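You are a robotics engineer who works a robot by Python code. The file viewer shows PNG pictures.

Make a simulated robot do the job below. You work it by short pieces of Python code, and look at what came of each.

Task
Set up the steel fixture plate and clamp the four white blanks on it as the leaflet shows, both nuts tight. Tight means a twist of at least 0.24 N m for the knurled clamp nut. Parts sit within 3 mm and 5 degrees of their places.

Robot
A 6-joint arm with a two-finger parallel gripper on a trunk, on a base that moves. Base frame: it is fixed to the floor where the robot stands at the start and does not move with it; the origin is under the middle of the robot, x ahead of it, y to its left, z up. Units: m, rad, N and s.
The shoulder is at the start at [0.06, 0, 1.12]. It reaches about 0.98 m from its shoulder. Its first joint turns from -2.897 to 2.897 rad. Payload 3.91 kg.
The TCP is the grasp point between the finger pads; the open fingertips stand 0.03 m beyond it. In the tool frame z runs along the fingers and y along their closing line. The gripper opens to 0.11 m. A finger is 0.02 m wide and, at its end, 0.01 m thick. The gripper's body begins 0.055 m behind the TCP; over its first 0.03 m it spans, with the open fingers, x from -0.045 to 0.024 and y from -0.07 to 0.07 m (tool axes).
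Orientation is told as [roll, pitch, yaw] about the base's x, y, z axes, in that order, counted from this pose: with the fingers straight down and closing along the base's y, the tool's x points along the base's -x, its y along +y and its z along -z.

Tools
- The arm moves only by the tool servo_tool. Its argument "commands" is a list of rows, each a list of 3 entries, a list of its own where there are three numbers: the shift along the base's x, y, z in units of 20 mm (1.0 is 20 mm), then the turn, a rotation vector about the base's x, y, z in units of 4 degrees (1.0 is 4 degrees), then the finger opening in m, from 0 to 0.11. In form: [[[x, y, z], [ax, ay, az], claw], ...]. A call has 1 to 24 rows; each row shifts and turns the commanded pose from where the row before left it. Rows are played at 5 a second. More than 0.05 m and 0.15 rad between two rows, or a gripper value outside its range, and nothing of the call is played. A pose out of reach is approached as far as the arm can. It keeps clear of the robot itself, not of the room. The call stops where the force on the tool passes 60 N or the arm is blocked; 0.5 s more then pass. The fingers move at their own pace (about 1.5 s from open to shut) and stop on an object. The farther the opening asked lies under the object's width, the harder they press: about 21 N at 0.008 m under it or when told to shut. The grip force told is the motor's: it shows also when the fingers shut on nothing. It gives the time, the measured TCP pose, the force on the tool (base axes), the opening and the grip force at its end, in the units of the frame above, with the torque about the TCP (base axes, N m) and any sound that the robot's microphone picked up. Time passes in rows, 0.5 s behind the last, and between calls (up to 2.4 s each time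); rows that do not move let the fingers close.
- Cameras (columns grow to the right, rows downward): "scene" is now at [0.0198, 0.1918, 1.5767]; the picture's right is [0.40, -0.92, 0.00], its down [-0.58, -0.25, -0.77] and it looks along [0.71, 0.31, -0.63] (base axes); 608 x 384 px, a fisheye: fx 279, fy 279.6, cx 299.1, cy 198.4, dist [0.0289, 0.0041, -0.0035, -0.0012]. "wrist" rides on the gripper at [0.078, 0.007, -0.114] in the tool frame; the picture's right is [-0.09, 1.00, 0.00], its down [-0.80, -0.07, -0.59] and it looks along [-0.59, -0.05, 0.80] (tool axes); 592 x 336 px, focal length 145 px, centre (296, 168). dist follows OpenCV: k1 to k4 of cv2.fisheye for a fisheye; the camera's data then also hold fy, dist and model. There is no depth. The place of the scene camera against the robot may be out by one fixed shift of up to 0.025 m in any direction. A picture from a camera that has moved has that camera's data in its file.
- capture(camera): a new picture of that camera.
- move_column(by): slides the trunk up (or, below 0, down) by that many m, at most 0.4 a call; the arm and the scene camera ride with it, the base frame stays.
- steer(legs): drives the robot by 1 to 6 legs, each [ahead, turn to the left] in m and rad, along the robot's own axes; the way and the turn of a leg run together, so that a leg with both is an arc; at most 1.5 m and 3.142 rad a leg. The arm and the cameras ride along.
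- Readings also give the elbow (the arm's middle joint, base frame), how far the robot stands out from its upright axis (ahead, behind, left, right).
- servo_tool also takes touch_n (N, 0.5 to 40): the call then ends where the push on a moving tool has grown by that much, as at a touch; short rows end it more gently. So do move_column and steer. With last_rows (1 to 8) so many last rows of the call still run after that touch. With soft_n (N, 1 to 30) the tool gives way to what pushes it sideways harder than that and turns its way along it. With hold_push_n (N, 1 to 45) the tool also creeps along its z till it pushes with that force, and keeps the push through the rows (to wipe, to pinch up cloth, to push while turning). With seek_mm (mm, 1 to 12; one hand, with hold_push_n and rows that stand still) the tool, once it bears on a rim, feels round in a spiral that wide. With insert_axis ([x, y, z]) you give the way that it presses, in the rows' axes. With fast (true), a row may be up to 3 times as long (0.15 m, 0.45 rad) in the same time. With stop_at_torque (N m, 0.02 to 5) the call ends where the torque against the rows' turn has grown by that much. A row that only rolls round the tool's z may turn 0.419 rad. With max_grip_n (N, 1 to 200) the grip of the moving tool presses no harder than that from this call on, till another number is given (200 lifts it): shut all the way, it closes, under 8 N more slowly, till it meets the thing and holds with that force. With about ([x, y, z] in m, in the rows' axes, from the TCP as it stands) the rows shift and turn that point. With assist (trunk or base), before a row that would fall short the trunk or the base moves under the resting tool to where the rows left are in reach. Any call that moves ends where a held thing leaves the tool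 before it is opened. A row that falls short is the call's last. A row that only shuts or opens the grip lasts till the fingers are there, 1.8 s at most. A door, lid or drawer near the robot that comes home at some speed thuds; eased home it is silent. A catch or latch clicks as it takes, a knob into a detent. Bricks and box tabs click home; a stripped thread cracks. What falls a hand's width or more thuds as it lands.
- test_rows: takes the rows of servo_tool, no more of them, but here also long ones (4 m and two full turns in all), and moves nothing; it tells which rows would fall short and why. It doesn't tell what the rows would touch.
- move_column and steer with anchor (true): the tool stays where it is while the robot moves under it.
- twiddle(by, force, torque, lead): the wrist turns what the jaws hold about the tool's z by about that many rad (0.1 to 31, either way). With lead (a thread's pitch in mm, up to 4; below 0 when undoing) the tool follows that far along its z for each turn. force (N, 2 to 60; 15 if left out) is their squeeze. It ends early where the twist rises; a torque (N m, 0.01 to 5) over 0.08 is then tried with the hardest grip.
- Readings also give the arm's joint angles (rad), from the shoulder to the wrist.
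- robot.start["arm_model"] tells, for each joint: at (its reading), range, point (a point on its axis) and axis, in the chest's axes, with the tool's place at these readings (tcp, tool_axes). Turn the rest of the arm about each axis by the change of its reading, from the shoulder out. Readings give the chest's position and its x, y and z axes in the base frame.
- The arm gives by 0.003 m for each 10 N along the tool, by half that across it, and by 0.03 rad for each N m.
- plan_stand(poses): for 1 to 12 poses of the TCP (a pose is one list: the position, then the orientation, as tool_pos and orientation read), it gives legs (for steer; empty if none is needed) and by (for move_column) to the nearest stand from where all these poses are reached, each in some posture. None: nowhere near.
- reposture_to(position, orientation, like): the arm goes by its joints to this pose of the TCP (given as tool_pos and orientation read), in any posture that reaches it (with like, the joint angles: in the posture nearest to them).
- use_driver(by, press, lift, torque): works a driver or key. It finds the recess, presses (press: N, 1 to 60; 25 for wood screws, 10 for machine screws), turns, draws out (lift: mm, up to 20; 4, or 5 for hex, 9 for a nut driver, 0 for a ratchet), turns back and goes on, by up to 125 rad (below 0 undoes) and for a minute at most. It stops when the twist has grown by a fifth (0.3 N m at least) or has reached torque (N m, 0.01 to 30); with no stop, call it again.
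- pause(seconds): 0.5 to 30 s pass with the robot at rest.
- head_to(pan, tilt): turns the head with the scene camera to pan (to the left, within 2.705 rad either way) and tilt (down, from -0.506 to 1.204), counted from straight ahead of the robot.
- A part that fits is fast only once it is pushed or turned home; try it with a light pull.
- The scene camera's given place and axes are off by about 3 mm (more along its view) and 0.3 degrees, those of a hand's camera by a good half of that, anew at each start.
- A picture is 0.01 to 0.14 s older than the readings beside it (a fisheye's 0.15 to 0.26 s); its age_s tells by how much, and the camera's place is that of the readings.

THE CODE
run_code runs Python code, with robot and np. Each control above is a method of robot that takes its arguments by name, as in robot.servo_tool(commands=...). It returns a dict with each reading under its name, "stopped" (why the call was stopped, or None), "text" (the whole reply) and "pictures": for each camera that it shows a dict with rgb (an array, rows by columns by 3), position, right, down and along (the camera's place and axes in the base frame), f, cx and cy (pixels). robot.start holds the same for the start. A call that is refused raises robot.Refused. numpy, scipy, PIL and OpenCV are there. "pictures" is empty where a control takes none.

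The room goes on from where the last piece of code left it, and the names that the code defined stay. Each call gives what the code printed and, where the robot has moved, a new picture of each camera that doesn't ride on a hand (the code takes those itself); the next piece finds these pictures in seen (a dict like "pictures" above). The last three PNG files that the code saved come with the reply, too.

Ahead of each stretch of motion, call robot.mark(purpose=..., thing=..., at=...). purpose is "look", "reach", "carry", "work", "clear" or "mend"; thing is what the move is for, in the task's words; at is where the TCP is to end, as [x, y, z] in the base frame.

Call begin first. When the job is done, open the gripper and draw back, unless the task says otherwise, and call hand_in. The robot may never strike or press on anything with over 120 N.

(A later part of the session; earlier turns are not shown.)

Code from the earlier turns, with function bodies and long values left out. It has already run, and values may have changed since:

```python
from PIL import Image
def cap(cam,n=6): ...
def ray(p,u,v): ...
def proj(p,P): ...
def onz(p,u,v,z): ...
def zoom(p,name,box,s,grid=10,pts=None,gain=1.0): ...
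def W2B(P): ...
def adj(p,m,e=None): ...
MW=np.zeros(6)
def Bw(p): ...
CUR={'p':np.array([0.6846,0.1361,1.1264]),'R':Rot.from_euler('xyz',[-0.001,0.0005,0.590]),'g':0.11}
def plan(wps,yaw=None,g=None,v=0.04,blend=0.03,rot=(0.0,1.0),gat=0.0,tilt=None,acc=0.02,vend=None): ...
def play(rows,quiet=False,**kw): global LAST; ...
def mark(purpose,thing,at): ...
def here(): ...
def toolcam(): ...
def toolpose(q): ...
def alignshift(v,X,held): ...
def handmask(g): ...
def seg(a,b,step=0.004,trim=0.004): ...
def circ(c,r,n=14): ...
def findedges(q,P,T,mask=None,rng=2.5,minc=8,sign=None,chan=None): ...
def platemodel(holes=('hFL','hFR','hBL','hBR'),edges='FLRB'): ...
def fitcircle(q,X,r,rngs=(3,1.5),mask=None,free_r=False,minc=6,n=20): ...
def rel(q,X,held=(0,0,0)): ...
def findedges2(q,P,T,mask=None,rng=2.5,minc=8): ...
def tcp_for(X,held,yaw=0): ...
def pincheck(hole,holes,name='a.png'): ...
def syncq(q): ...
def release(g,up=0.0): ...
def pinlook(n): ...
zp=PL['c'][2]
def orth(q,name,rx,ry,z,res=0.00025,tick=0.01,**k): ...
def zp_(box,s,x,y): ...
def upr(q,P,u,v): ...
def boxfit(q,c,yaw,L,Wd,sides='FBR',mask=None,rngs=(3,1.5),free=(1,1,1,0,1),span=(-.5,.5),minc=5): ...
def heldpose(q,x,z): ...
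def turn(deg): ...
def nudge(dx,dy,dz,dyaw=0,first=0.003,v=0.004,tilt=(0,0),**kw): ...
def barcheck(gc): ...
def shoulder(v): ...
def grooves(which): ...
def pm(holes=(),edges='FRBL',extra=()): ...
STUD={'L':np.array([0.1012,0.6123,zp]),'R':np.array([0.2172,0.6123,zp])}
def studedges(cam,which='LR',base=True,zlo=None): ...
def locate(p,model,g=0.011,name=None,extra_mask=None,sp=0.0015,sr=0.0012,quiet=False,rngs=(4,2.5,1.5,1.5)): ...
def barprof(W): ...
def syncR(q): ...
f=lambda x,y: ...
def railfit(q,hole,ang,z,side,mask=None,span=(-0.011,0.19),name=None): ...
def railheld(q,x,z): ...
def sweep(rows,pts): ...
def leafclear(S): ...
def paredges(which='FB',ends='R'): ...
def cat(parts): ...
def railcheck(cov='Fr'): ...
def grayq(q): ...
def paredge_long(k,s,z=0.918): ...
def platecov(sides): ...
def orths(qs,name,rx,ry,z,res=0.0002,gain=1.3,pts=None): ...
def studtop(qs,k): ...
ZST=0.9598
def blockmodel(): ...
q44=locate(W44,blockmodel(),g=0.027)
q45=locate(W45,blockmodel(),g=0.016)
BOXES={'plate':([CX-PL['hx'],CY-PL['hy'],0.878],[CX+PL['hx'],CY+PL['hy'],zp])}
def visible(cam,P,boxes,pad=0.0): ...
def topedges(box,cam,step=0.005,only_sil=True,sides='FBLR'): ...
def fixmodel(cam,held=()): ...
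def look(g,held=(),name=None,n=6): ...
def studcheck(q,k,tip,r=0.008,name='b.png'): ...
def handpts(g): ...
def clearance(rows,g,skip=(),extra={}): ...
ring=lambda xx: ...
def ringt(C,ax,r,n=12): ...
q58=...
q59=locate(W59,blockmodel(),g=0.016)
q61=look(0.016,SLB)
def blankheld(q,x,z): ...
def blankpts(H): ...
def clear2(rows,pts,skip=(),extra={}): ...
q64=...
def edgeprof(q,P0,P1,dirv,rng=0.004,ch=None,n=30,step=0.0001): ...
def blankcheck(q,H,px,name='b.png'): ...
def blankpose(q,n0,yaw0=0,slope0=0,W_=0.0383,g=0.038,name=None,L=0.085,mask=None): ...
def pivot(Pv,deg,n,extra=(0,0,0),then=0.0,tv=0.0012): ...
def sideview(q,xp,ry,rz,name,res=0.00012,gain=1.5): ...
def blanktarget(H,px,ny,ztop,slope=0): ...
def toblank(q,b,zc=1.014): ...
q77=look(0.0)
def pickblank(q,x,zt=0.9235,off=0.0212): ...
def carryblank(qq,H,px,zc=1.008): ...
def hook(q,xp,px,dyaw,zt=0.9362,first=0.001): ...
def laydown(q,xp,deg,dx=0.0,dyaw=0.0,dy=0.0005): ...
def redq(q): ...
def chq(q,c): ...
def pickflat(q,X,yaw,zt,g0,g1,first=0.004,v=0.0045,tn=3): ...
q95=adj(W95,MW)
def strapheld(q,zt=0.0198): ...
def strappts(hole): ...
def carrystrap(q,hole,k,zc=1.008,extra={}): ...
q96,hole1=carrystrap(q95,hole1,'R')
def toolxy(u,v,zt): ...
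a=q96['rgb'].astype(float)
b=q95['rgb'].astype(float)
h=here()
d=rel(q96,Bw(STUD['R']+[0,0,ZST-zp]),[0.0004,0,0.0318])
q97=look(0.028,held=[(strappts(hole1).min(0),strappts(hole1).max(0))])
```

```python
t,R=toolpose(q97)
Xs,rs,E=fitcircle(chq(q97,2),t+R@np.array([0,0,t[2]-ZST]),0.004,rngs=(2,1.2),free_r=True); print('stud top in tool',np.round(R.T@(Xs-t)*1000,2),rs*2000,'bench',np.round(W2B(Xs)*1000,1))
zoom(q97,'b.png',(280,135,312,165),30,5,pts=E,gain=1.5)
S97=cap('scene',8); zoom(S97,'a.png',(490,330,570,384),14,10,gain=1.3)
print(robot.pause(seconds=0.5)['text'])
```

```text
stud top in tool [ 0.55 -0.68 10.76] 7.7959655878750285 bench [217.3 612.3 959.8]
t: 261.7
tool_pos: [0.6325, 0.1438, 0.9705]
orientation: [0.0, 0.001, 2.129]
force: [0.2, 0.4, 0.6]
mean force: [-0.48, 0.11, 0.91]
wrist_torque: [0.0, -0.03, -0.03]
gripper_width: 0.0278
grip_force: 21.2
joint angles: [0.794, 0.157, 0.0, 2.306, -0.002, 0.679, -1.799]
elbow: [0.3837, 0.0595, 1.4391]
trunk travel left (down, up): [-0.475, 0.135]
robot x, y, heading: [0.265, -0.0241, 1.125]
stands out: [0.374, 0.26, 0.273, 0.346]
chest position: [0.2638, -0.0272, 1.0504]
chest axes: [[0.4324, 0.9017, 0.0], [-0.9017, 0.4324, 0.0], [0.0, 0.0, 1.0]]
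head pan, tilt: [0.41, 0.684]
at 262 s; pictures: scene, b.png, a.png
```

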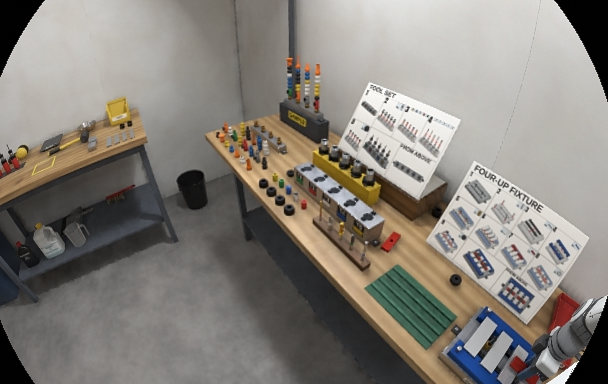

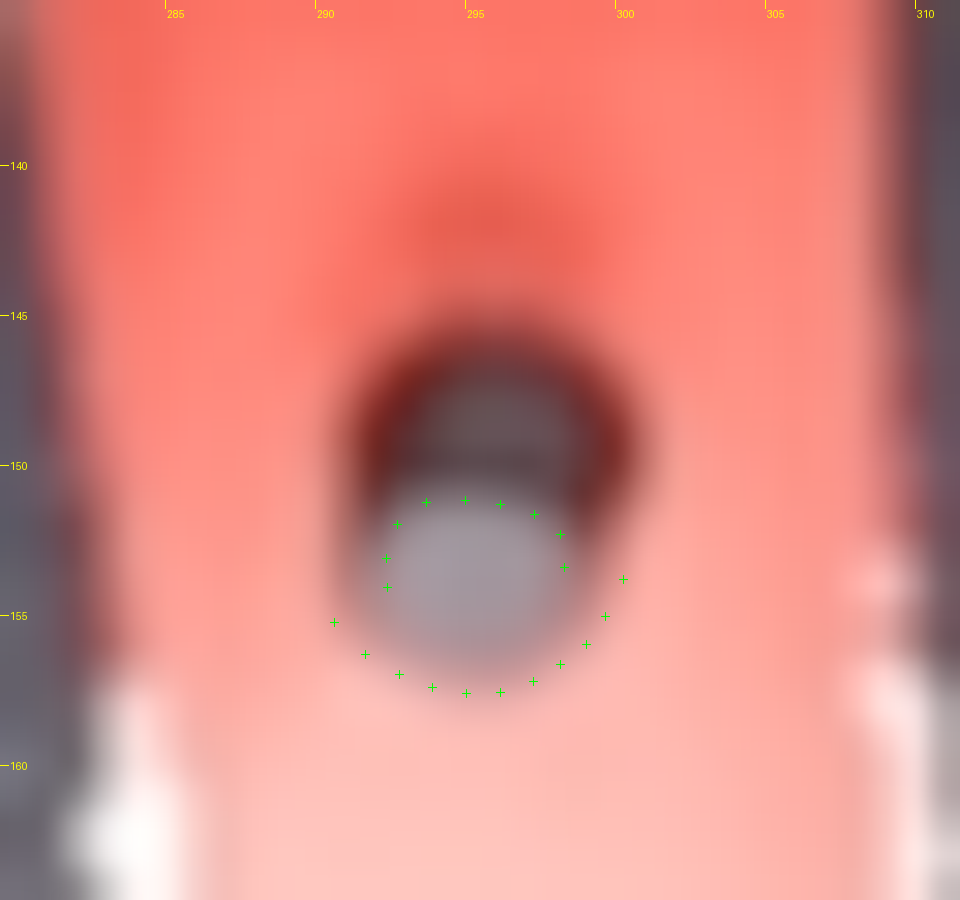

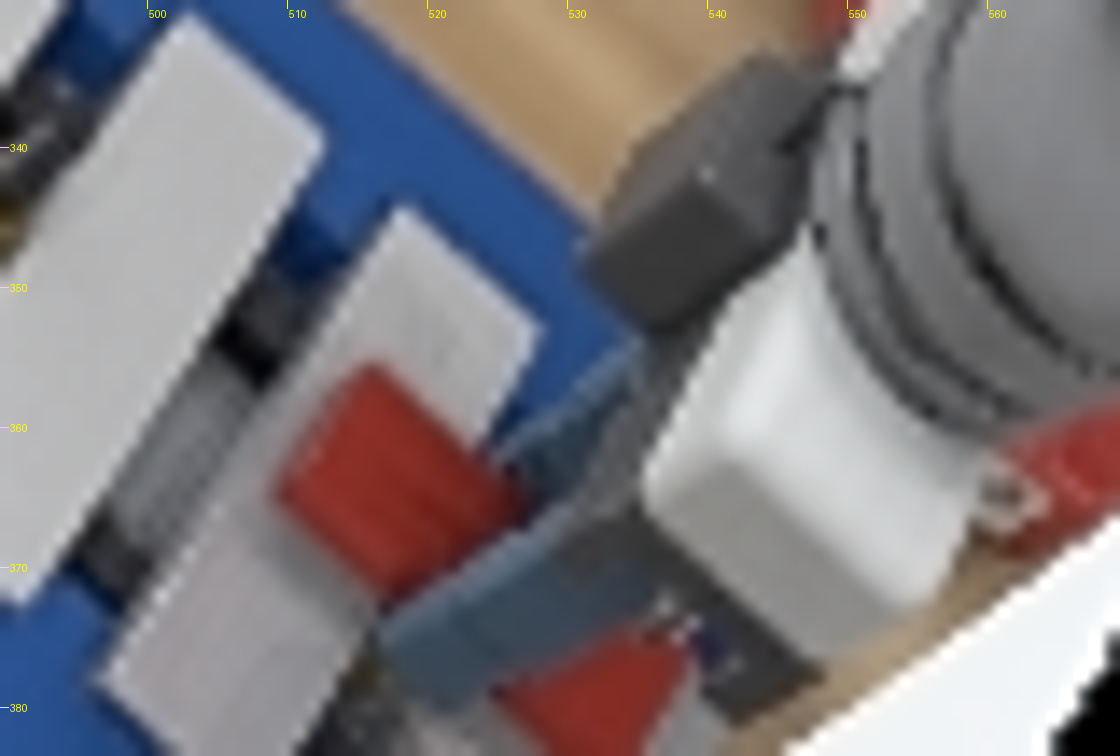

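```python
syncq(q97); h=here()
r=nudge(0.0002,0.0007,0.962-h[2],first=0.0,v=0.0022,touch_n=7)
q98=look(0.028,held=[(strappts(hole1).min(0),strappts(hole1).max(0))]); t,R=toolpose(q98)
Xs,rs,E=fitcircle(chq(q98,2),t+R@np.array([0,0,t[2]-ZST]),0.004,rngs=(2,1.2),free_r=True); print('stud top in tool',np.round(R.T@(Xs-t)*1000,2),rs*2000,'bench',np.round(W2B(Xs)*1000,1))
zoom(q98,'b.png',(240,60,350,185),9,10)
```

```text
t 263.6 stop: stopped in row 5: the force on the tool changed by as much as was asked; the commanded pose now lies on the row's line, as far along as the tool got | tcp B [213.7 613.4 966.2] cmd [213.7 613.4 966.2] rpy [ 0.000e+00 -6.000e-02  8.987e+01] F(B) [-0.6 -0.7  0.8] T(B) [-0.05 -0.    0.03] w 0.0278 gf 21.1
   > joints allow a turn about the tool's z of: [4.712, -1.222]
   > stopped in row 5: the force on the tool changed by as much as was asked; the commanded pose now lies on the row's line, as far along as the tool got
edges 98 rms px 0.12 corr [ 0.9 -0.4  0.1 -0.1 -0.1  0.5 -0.1] tool [217.2 612.9 965.1] [6.000e-02 5.000e-02 8.988e+01]
stud top in tool [-0.01 -0.45  5.29] 8.317372915037891 bench [217.2 613.3 959.8]
at 264 s; pictures: scene, b.png
```

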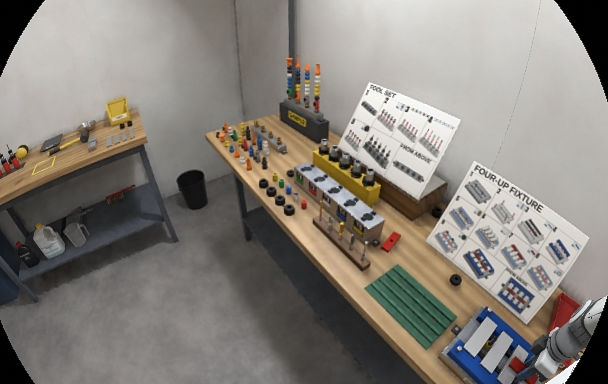

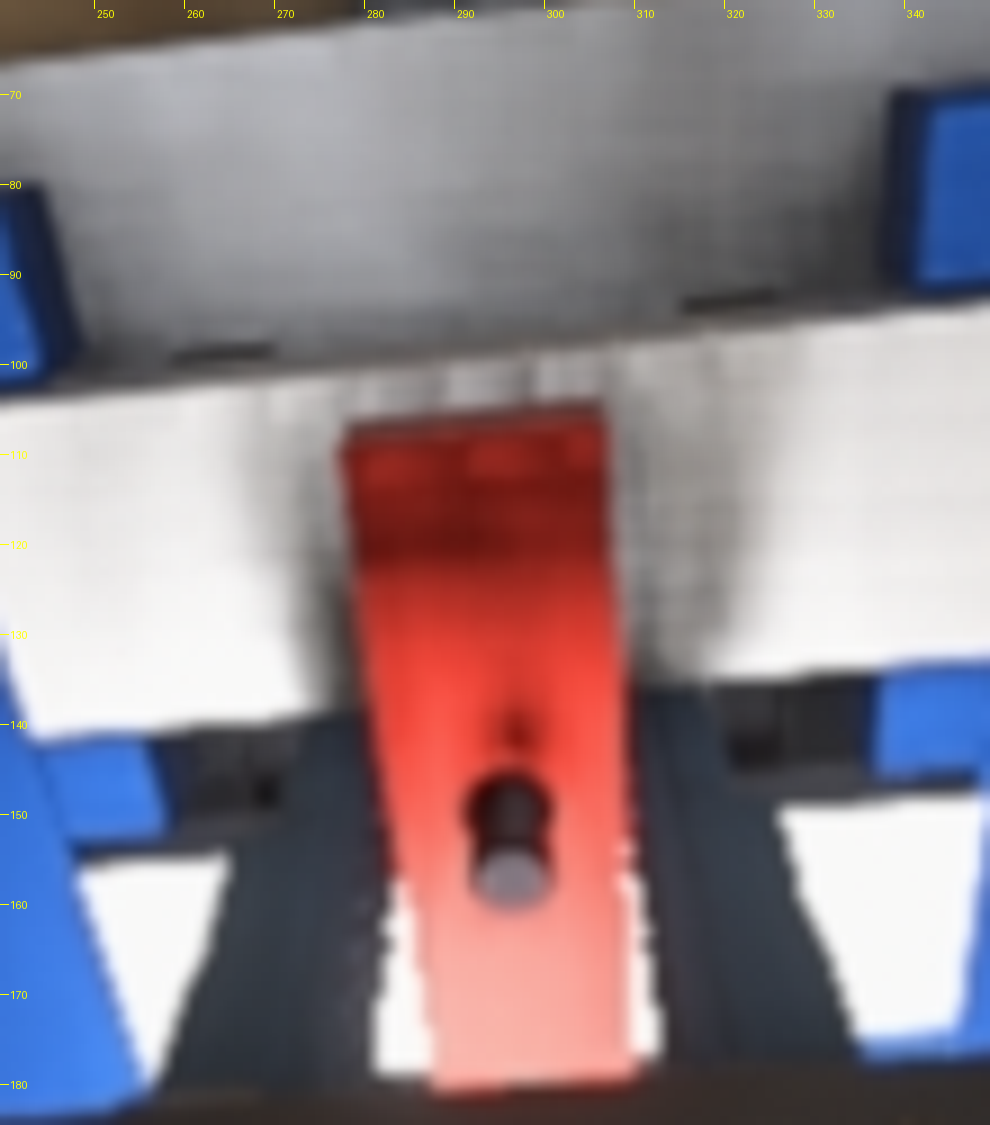

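```python
BOXES['strapR']=([0.1742,0.598,0.9327],[0.2602,0.6265,0.943])
RACK={'rack':([-0.76,0.614,0.878],[-0.355,0.690,0.955]),'tab':([-0.356,0.640,0.878],[-0.333,0.666,0.890]),'cutters':([-0.52,0.545,0.878],[-0.305,0.567,0.98])}
X2,r2,E=fitcircle(chq(q77,0),Bw([-0.3165,0.6947,0.888]),0.005,rngs=(3,2,1.2)); print(np.round(W2B(X2)*1000,1))
xs2,E2=boxfit(redq(q77),W2B(X2),104,0.086,0.028,sides='B',rngs=(3,1.5),free=(1,1,1,0,0))
zoom(q77,'c.png',(380,135,440,195),14,10,pts=np.r_[E,E2])
gp=W2B(X2)[:2]
syncq(q98); syncR(q98); h=here()
rows=plan([[h[0],h[1],1.025],[-0.02,0.66,1.015],[gp[0],gp[1],0.995],[gp[0],gp[1],0.928]],yaw=14,g=0.037,v=0.045,blend=0.035,rot=(0.12,0.8))
CURg=CUR['g']; c=clearance(rows,0.037,extra=RACK); print(len(rows)); print(robot.test_rows(commands=rows)['text'])
```

```text
[-318.5  698.9  888. ]
box [-318.56  698.9 ] yaw 102.16 L,W [86. 28.] n 28 rms 0.13
{'rack': 3.3, 'strapR': 3.6, 'blank4': 6.7, 'blank3': 6.7, 'sleeveR': 13.2} lowest 899.0 leaflet 83
17
every row is in reach
at 264 s; pictures: scene, c.png
```

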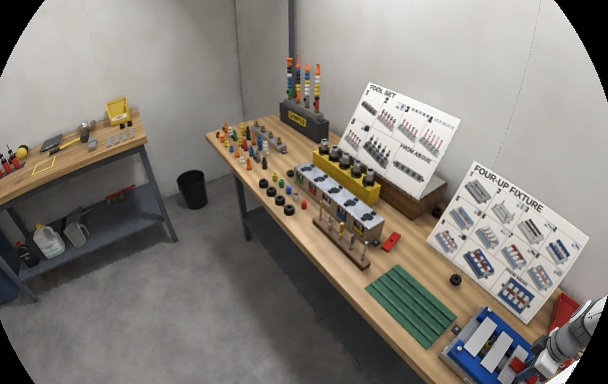

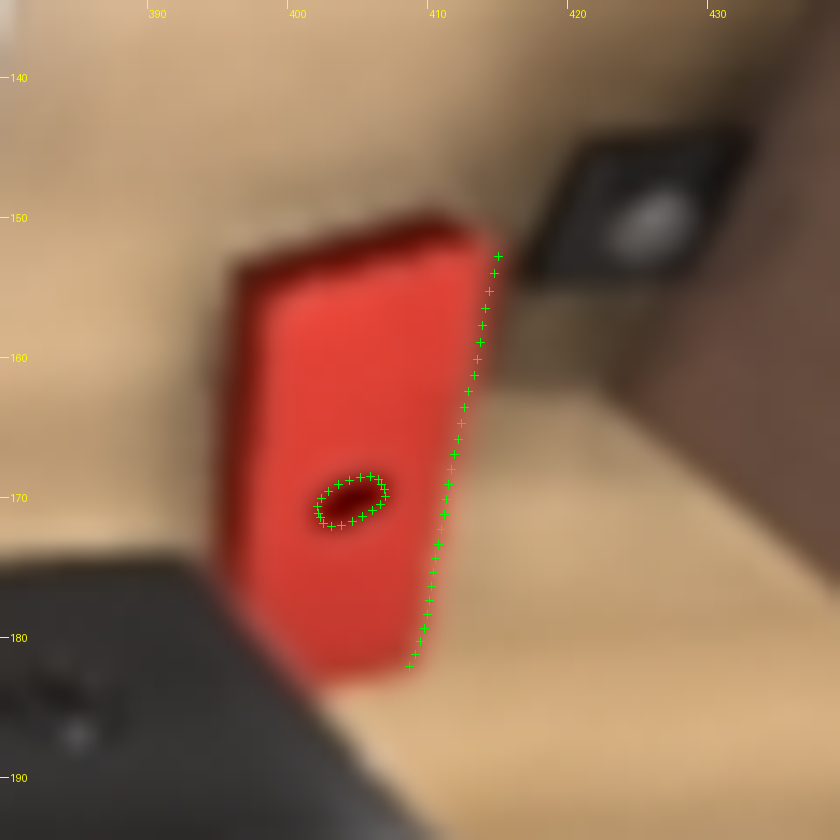

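```python
cr=W2B(onz(q77,422,162.3,0.878)); print('rack corner',np.round(cr*1000,1))
gp=[-0.3155,0.697]
mark('clear','red strap',[h[0],h[1],1.01]); release(0.037)
rows=plan([[h[0],h[1],1.025],[-0.02,0.66,1.015],[gp[0]+0.004,gp[1],1.0],[gp[0],gp[1],0.928]],yaw=13,g=0.037,v=0.045,blend=0.035,rot=(0.12,0.8))
c=clearance(rows,0.037,extra=RACK); assert c>0.003 and cr[0]<-0.354
mark('reach','red strap',[gp[0],gp[1],0.910]); play(rows)
W99=cap('wrist',6); q99=adj(W99,MW)
zoom(q99,'a.png',(0,0,592,336),2,50)
Xh,rh,E=fitcircle(chq(q99,0),Bw([-0.3175,0.697,0.888]),0.005,rngs=(5,3,1.5),free_r=True); print('hole',np.round(W2B(Xh)*1000,2),rh*2000)
xs,E2=boxfit(redq(q99),W2B(Xh),103,0.084,0.028,sides='FB',rngs=(2.5,1.5))
print(np.round(W2B(toolpose(q99)[0])*1000,1))
zoom(q99,'b.png',(250,90,380,185),9,10,pts=np.r_[E,E2])
```

```text
rack corner [-357.   689.3  878. ]
{'strapR': 3.6, 'rack': 6.1, 'blank4': 6.7, 'blank3': 6.7, 'sleeveR': 13.1} lowest 899.0 leaflet 86
t 268.0 stop: None | tcp B [-319.1  696.3  926.7] cmd [-315.5  697.   928. ] rpy [-0.11  0.11 13.49] F(B) [ 0.4  0.  -0.3] T(B) [ 0.05  0.02 -0.02] w 0.0368 gf 0.0
   > joints allow a turn about the tool's z of: [2.443, -3.491]
hole [-315.22  694.15  888.  ] 9.935859861737544
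box [-315.43  694.1 ] yaw 103.25 L,W [84.  28.3] n 56 rms 0.18
[-316.4  695.2  926.4]
at 268 s; pictures: scene, a.png, b.png
```

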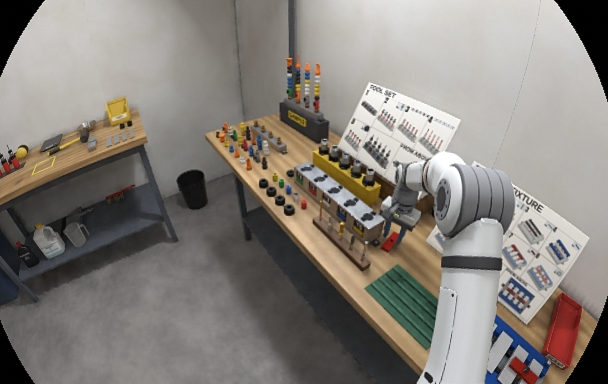

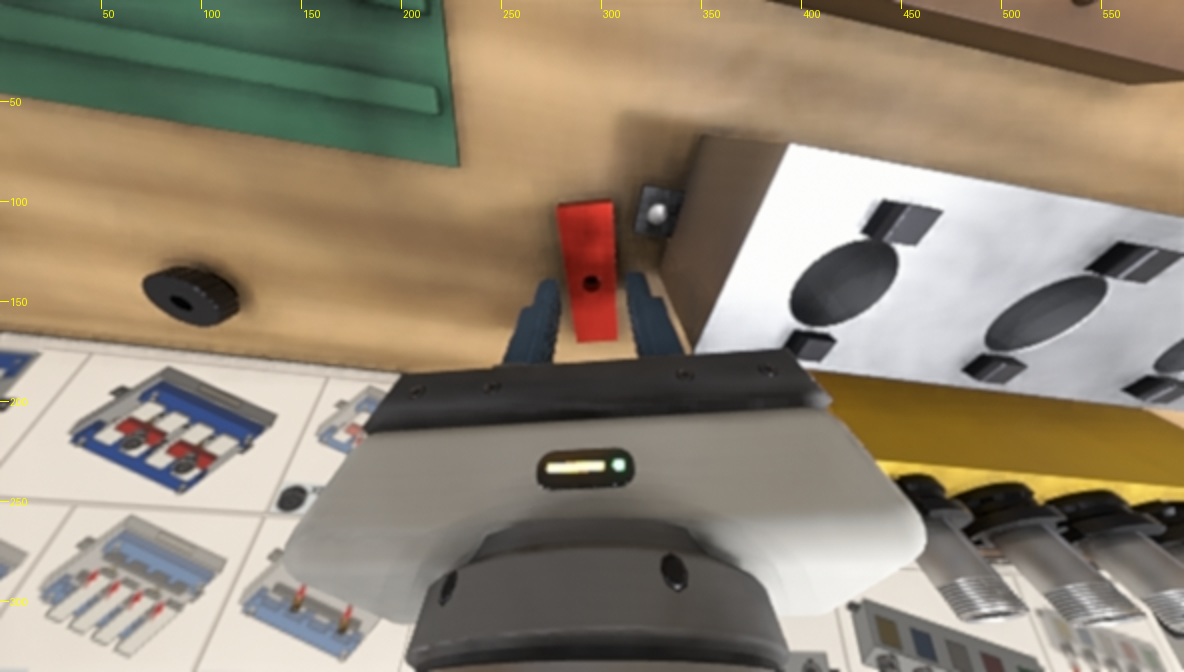

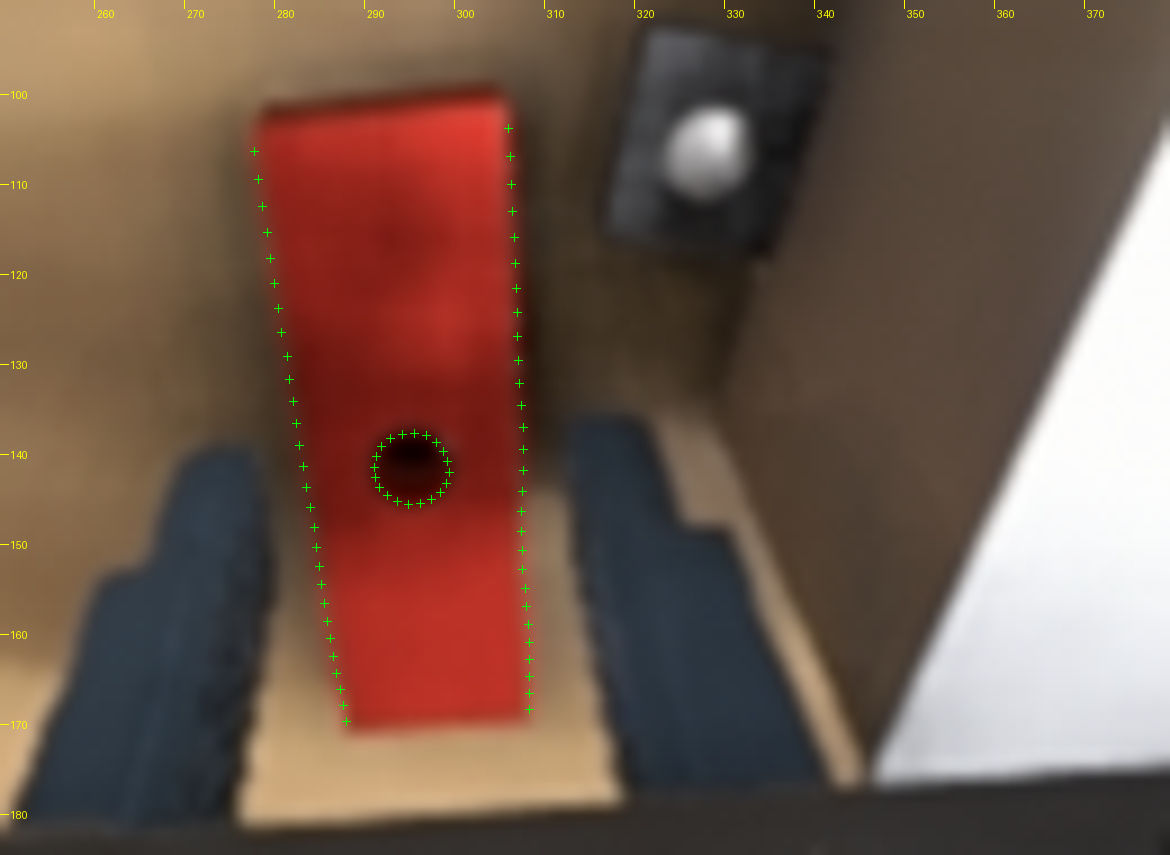

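```python
r=pickflat(q99,W2B(Xh),13.3,0.9095,0.026,0.030)
W100=cap('wrist',6); q100=adj(W100,MW); hole2,E=strapheld(q100,0.0218)
def strappts(hole): return np.array([hole+[a,b,c] for a in np.linspace(-0.043,0.043,18) for b in (-0.014,0,0.014) for c in (0,0.010)])
tip=hole2+[0,0,0.010]; T=tcp_for(Bw(STUD['L']+[0,0,ZST-zp+0.004]),tip,90); syncq(q100); syncR(q100); h=here()
rows=plan([[h[0]+0.002,h[1],0.975],[T[0]-0.20,T[1]+0.04,1.012],[T[0],T[1],1.020],T],yaw=90,v=0.03,blend=0.04,acc=0.010,rot=(0.2,0.85))
c=min(clearance(rows,0.028,extra=RACK),clear2(rows,strappts(hole2),extra=RACK)); print(len(rows),np.round(T*1000,1)); assert c>0.002
mark('carry','red strap',[T[0],T[1],0.9645]); r=play(rows); assert not r['stopped']
q101=look(0.028,held=[(strappts(hole2).min(0),strappts(hole2).max(0))],name='a.png'); h2,E=strapheld(q101,0.0218)
print('shift needed',np.round(rel(q101,Bw(STUD['L']+[0,0,ZST-zp]),hole2+[0,0,0.010])*1000,2))
zoom(q101,'b.png',(240,60,350,185),9,10,pts=E)
```

```text
t 269.2 stop: None | tcp B [-317.7  695.9  911.2] cmd [-315.2  694.1  909.5] rpy [ 0.    0.11 13.49] F(B) [ 0.4 -1.2  0.7] T(B) [0.   0.06 0.  ] w 0.0368 gf 0.1
   > joints allow a turn about the tool's z of: [2.443, -3.491]
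t 270.2 stop: None | tcp B [-317.9  696.   911.1] cmd [-315.2  694.1  909.5] rpy [-0.11  0.17 13.26] F(B) [-0.6  0.5  1.4] T(B) [-0.05  0.03  0.  ] w 0.0278 gf 20.7
   > mean force: [0.28, -0.19, 0.88]
   > joints allow a turn about the tool's z of: [2.443, -3.491]
box [-315.32  694.14] yaw -77.17 L,W [84.  28.5] n 56 rms 0.15
hole in tool [-0.25 -0.08 21.8 ] dia 10.58 yaw vs tool -0.33
{'rack': 9.6, 'studL': 12.0, 'tab': 12.6, 'blank2': 33.9, 'blank1': 33.9} lowest 883.4 leaflet 81
held {'studL': 4.0, 'tab': 9.7, 'rack': 25.7, 'blank2': 31.1, 'blank1': 31.1}
20 [101.4 612.2 995.6]
t 274.6 stop: None | tcp B [ 99.7 614.3 994.8] cmd [101.4 612.2 995.6] rpy [-0.17  0.23 89.98] F(B) [-0.3  0.2 -0.6] T(B) [ 0.04 -0.03  0.01] w 0.0278 gf 21.0
   > joints allow a turn about the tool's z of: [4.363, -1.396]
edges 134 rms px 0.23 corr [ 1.1 -1.2 -1.  -0.2 -0.2  0.4  0.1] tool [102.1 613.3 995.1] [-1.000e-02  6.000e-02  8.991e+01]
box [102.51 613.38] yaw -0.27 L,W [84.  28.3] n 56 rms 0.97
hole in tool [ 0.37 -0.2  21.8 ] dia 11.41 yaw vs tool -0.18
shift needed [-0.8  -1.04 -3.46]
at 275 s; pictures: scene, a.png, b.png
```

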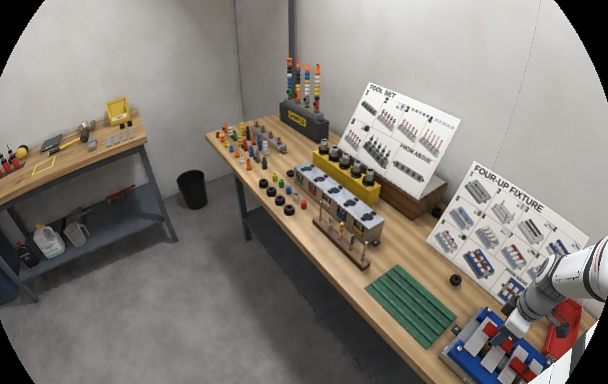

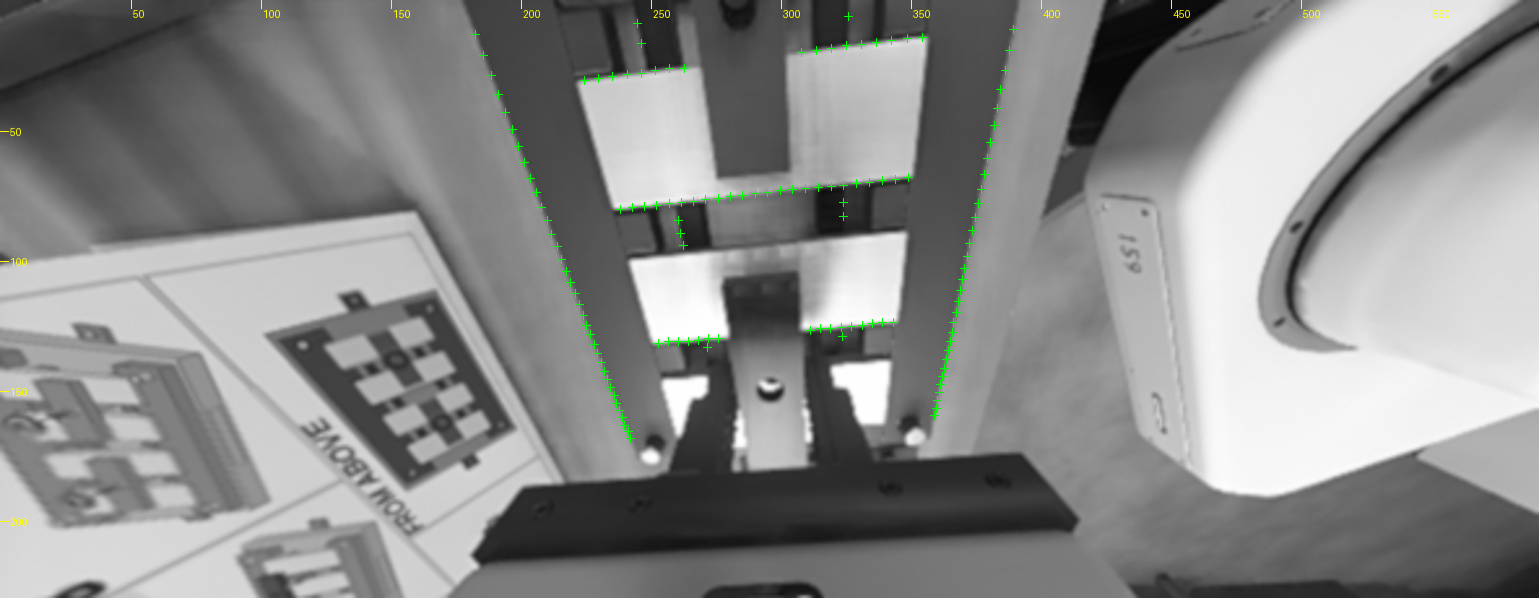

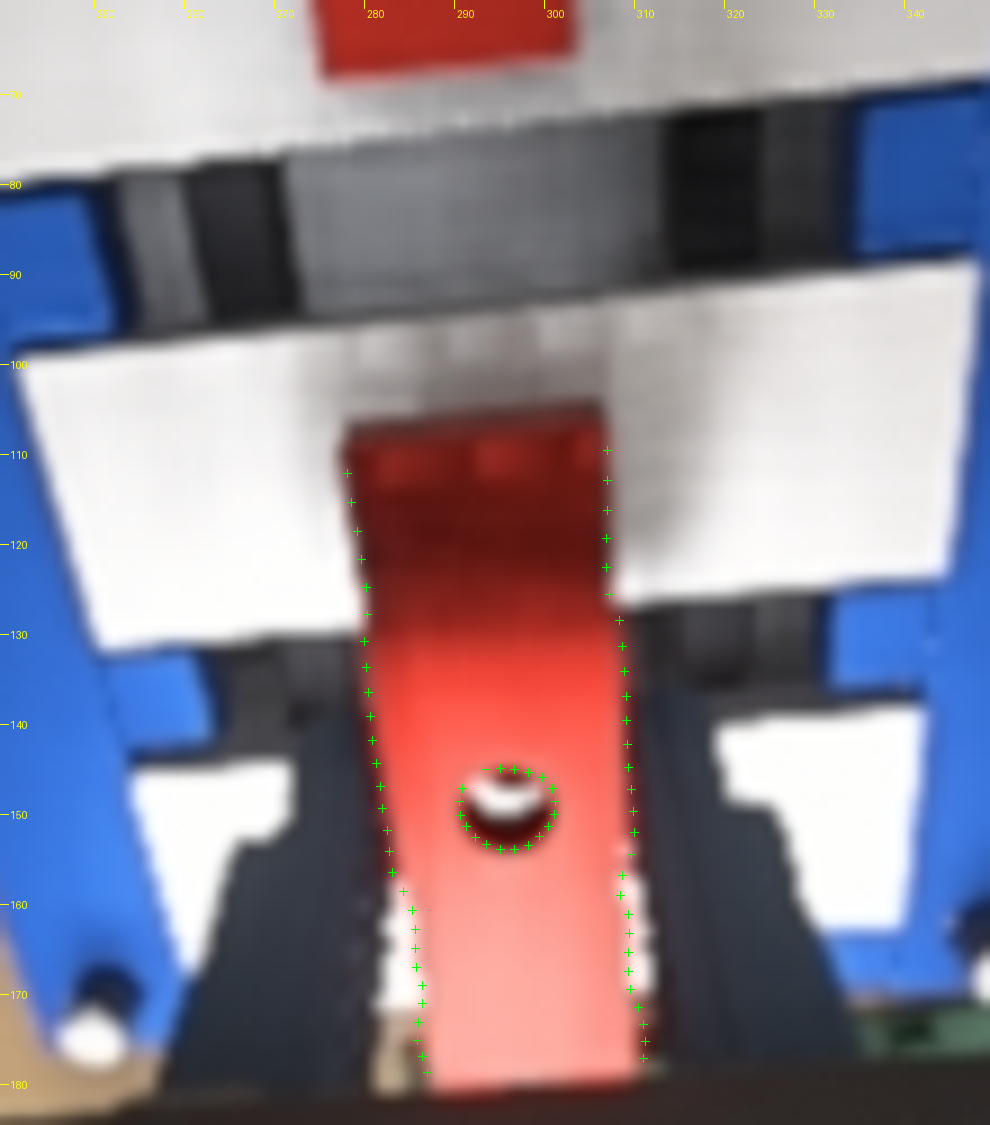

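```python
syncq(q101); syncR(q101); h=here()
r=nudge(-0.0007,-0.0005,0.962-h[2],dyaw=0.3,first=0.001,v=0.004,touch_n=7)
q102=look(0.028,held=[(strappts(hole2).min(0),strappts(hole2).max(0))]); t,R=toolpose(q102)
Xs,rs,E=fitcircle(chq(q102,2),t+R@np.array([0,0,t[2]-ZST]),0.004,rngs=(2,1.2),free_r=True); print('stud top in tool',np.round(R.T@(Xs-t)*1000,2),rs*2000,'bench',np.round(W2B(Xs)*1000,1))
zoom(q102,'b.png',(240,60,350,185),9,10)
```

```text
t 277.1 stop: stopped in row 10: the force on the tool changed by as much as was asked; the commanded pose now lies on the row's line, as far along as the tool got | tcp B [ 98.1 612.5 970.1] cmd [ 98.1 612.5 970.1] rpy [6.00e-02 2.30e-01 9.05e+01] F(B) [ 0.6  0.7 -0.2] T(B) [-0.03  0.02 -0.01] w 0.0278 gf 20.8
   > joints allow a turn about the tool's z of: [4.363, -1.396]
   > stopped in row 10: the force on the tool changed by as much as was asked; the commanded pose now lies on the row's line, as far along as the tool got
edges 133 rms px 0.22 corr [ 0.6  0.4  0.3  0.1 -0.1  0.7  0.1] tool [100.9 613.1 969.7] [ 0.    0.15 90.38]
stud top in tool [0.07 0.24 9.92] 7.64619320471668 bench [101.  612.9 959.8]
at 277 s; pictures: scene, b.png
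```

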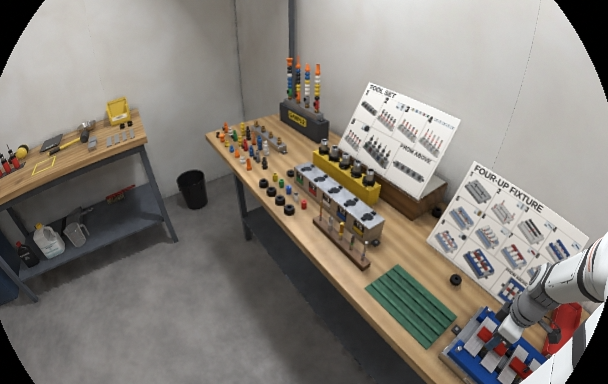

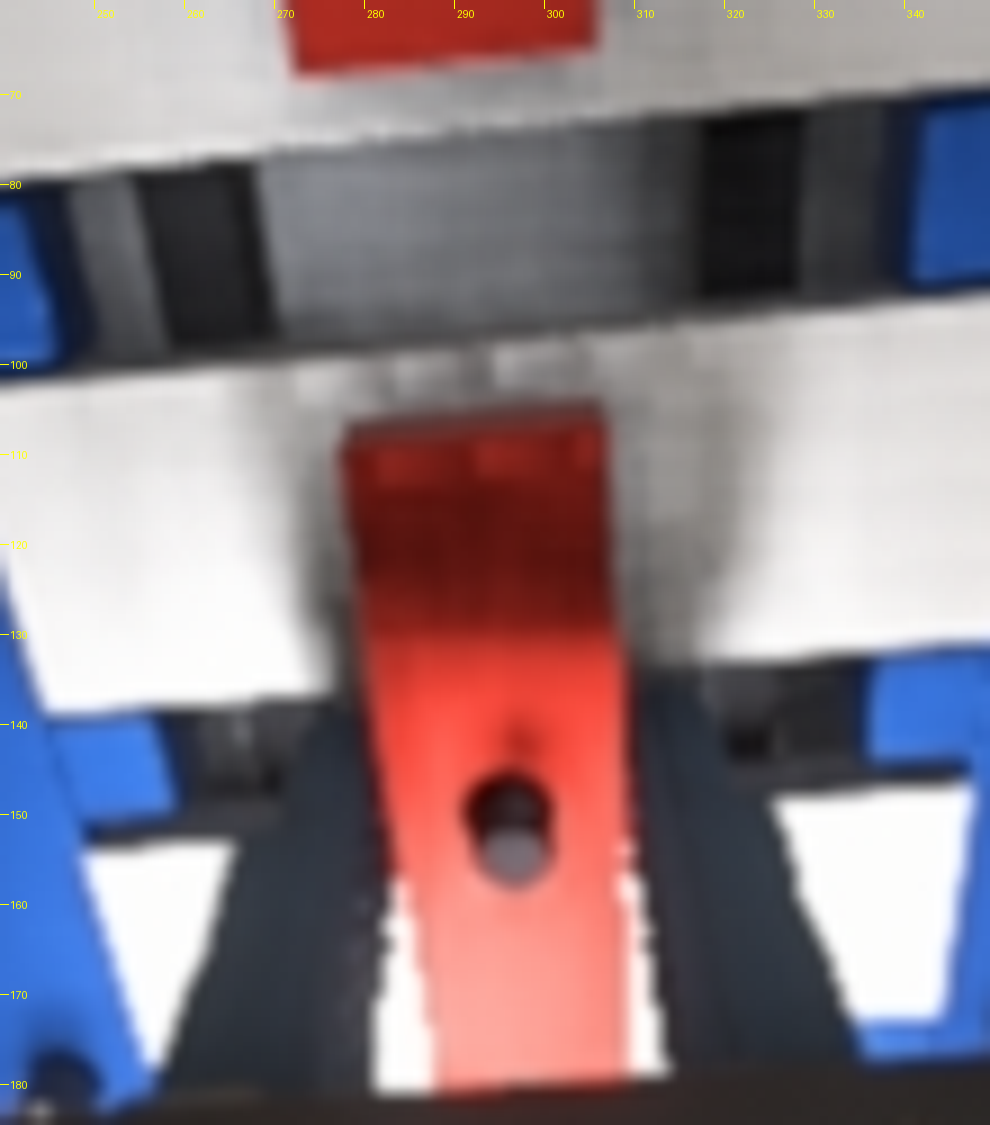

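```python
syncq(q102); h=here()
mark('work','red strap',[h[0],h[1],0.9645])
r=nudge(0.0,0.0,0.9605-h[2],first=0.002,v=0.002,touch_n=11)
q103=look(0.028,held=[(strappts(hole2).min(0),strappts(hole2).max(0))]); t,R=toolpose(q103)
Xs,rs,E=fitcircle(chq(q103,2),t+R@np.array([0,0,t[2]-ZST]),0.004,rngs=(2,1.2),free_r=True); print('stud top in tool',np.round(R.T@(Xs-t)*1000,2),rs*2000,'bench',np.round(W2B(Xs)*1000,1))
xr,E2=boxfit(chq(q103,1),[0.2172,0.6122,0.9427],0,0.086,0.028,sides='FBL',rngs=(2.5,1.5),span=(-0.5,-0.15))
zoom(q103,'b.png',(220,0,370,185),6,10,pts=E2)
```

```text
t 278.9 stop: stopped in row 5: the force on the tool changed by as much as was asked; the commanded pose now lies on the row's line, as far along as the tool got | tcp B [ 99.6 613.8 965. ] cmd [ 99.6 613.8 965. ] rpy [6.00e-02 1.70e-01 9.05e+01] F(B) [-2.2 -3.3  1.3] T(B) [-0.03  0.06  0.01] w 0.0278 gf 20.6
   > joints allow a turn about the tool's z of: [4.363, -1.396]
   > stopped in row 5: the force on the tool changed by as much as was asked; the commanded pose now lies on the row's line, as far along as the tool got
edges 129 rms px 0.22 corr [-0.5 -0.3 -0.9 -0.1  0.2  0.7  0.1] tool [101.  613.2 964.8] [-0.00e+00  6.00e-02  9.04e+01]
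stud top in tool [ 0.26 -0.38  5.01] 8.14244154095828 bench [101.2 613.5 959.8]
box [217.76 612.8 ] yaw -0.21 L,W [86.  27.6] n 29 rms 0.11
at 279 s; pictures: scene, b.png
```

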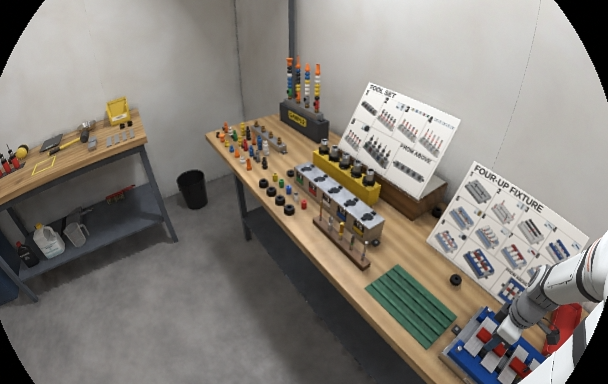

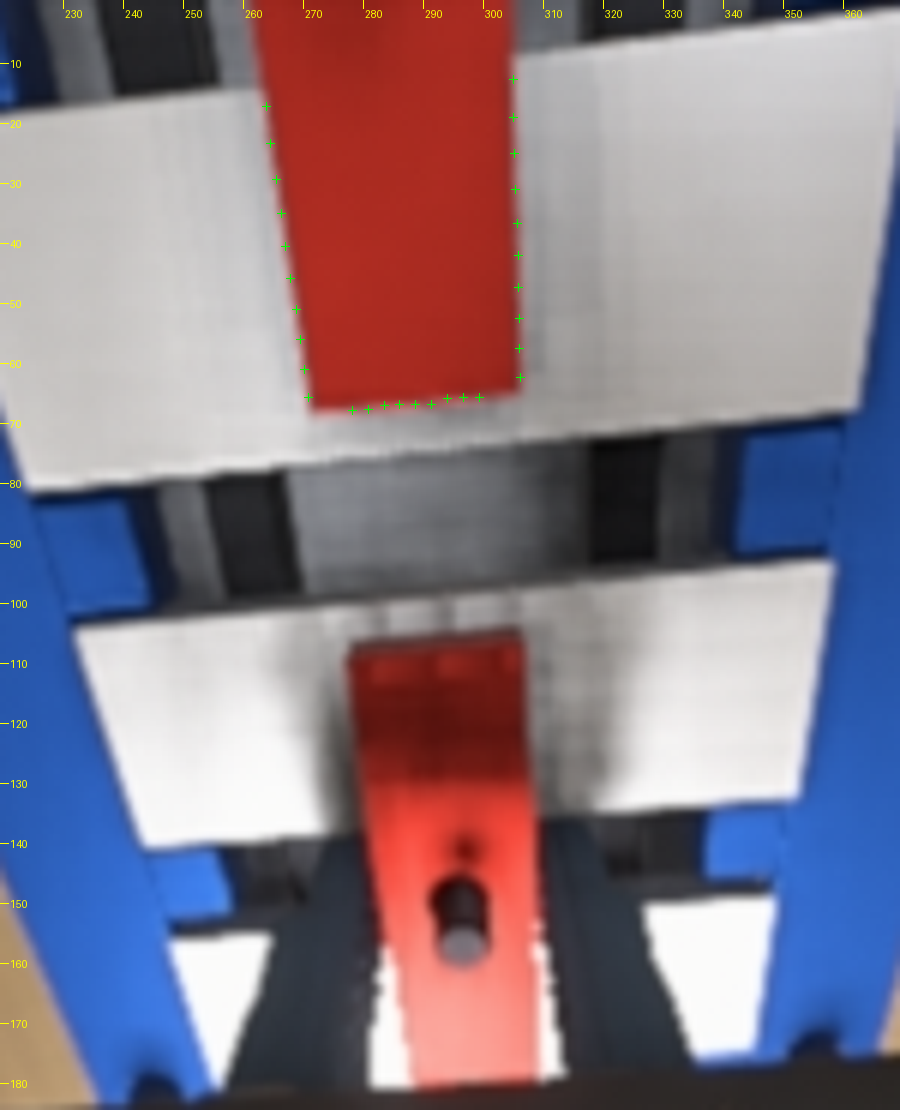

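```python
BOXES['strapL']=([0.0581,0.598,0.9327],[0.1441,0.6265,0.943])
L=[]
for k,v in list(globals().items()):
    if isinstance(v,dict) and 'rgb' in v and k.startswith('q') and k[1:].isdigit() and v['rgb'].shape[0]==336:
        c=W2B(v['position']); 
        if c[0]>0.23 and int(k[1:])>=40: L.append((int(k[1:]),np.round(c*1000),np.round(proj(v,Bw([0.405,0.636,0.906]))),np.round(proj(v,Bw([0.511,0.629,0.902])))))
for l in sorted(L,key=lambda a:a[0]): print(l)
```

```text
(40, array([ 494.,  807., 1075.]), array([ 671., -980.]), array([ 177., -905.]))
(41, array([ 497.,  805., 1029.]), array([-2383.,  7231.]), array([ 2452., 18824.]))
(42, array([ 261.,  530., 1097.]), array([  59., -263.]), array([ -980., -2985.]))
(43, array([ 263.,  531., 1059.]), array([ -99., -500.]), array([1295., 2570.]))
(44, array([ 466.,  555., 1079.]), array([349., 134.]), array([266., 135.]))
(45, array([ 467.,  557., 1057.]), array([356., 141.]), array([263., 142.]))
(52, array([ 280.,  605., 1021.]), array([397., 503.]), array([339., 347.]))
(53, array([ 278.,  606., 1004.]), array([381., 432.]), array([335., 323.]))
(58, array([ 437.,  534., 1083.]), array([325., 150.]), array([249., 150.]))
(59, array([ 435.,  535., 1052.]), array([327., 162.]), array([241., 161.]))
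(64, array([ 242.,  512., 1083.]), array([195., 172.]), array([129., 171.]))
(65, array([ 239.,  514., 1074.]), array([191., 175.]), array([123., 174.]))
(66, array([ 239.,  512., 1073.]), array([192., 176.]), array([125., 176.]))
(67, array([ 240.,  521., 1077.]), array([191., 179.]), array([123., 178.]))
(68, array([ 240.,  527., 1079.]), array([191., 180.]), array([122., 179.]))
(69, array([ 241.,  528., 1079.]), array([191., 180.]), array([122., 180.]))
(96, array([ 293.,  607., 1111.]), array([ 238., -135.]), array([ 143., -905.]))
(97, array([ 294.,  605., 1087.]), array([ 223., -179.]), array([-1.000e+00, -1.747e+03]))
(98, array([ 294.,  607., 1081.]), array([ 221., -191.]), array([  -64., -2189.]))
at 279 s; pictures: none, as the robot has not moved
```

```python
def tile(items,name,cols=3):
    ims=[]
    for q,X,half,s,gain in items:
        u,v=proj(q,X); box=(int(u-half),int(v-half*0.7),int(u+half),int(v+half*0.7)); zoom(q,'/tmp/t.png',box,s,5,gain=gain); ims.append(Image.open('/tmp/t.png').copy())
    w=max(i.width for i in ims); h=max(i.height for i in ims); out=Image.new('RGB',(w*cols,h*int(np.ceil(len(ims)/cols))))
    for k,i in enumerate(ims): out.paste(i,((k%cols)*w,(k//cols)*h))
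    out.save(name)
X1=Bw([0.405,0.636,0.906]); X2=Bw([0.511,0.629,0.902])
tile([(q,X1,22,11,1.2) for q in (q44,q45,q58,q59,q64,q61)],'a.png')
tile([(q,X2,22,11,1.2) for q in (q44,q45,q58,q59,q64,q61)],'b.png')
```

```text
at 279 s; pictures: a.png, t.png, b.png
```

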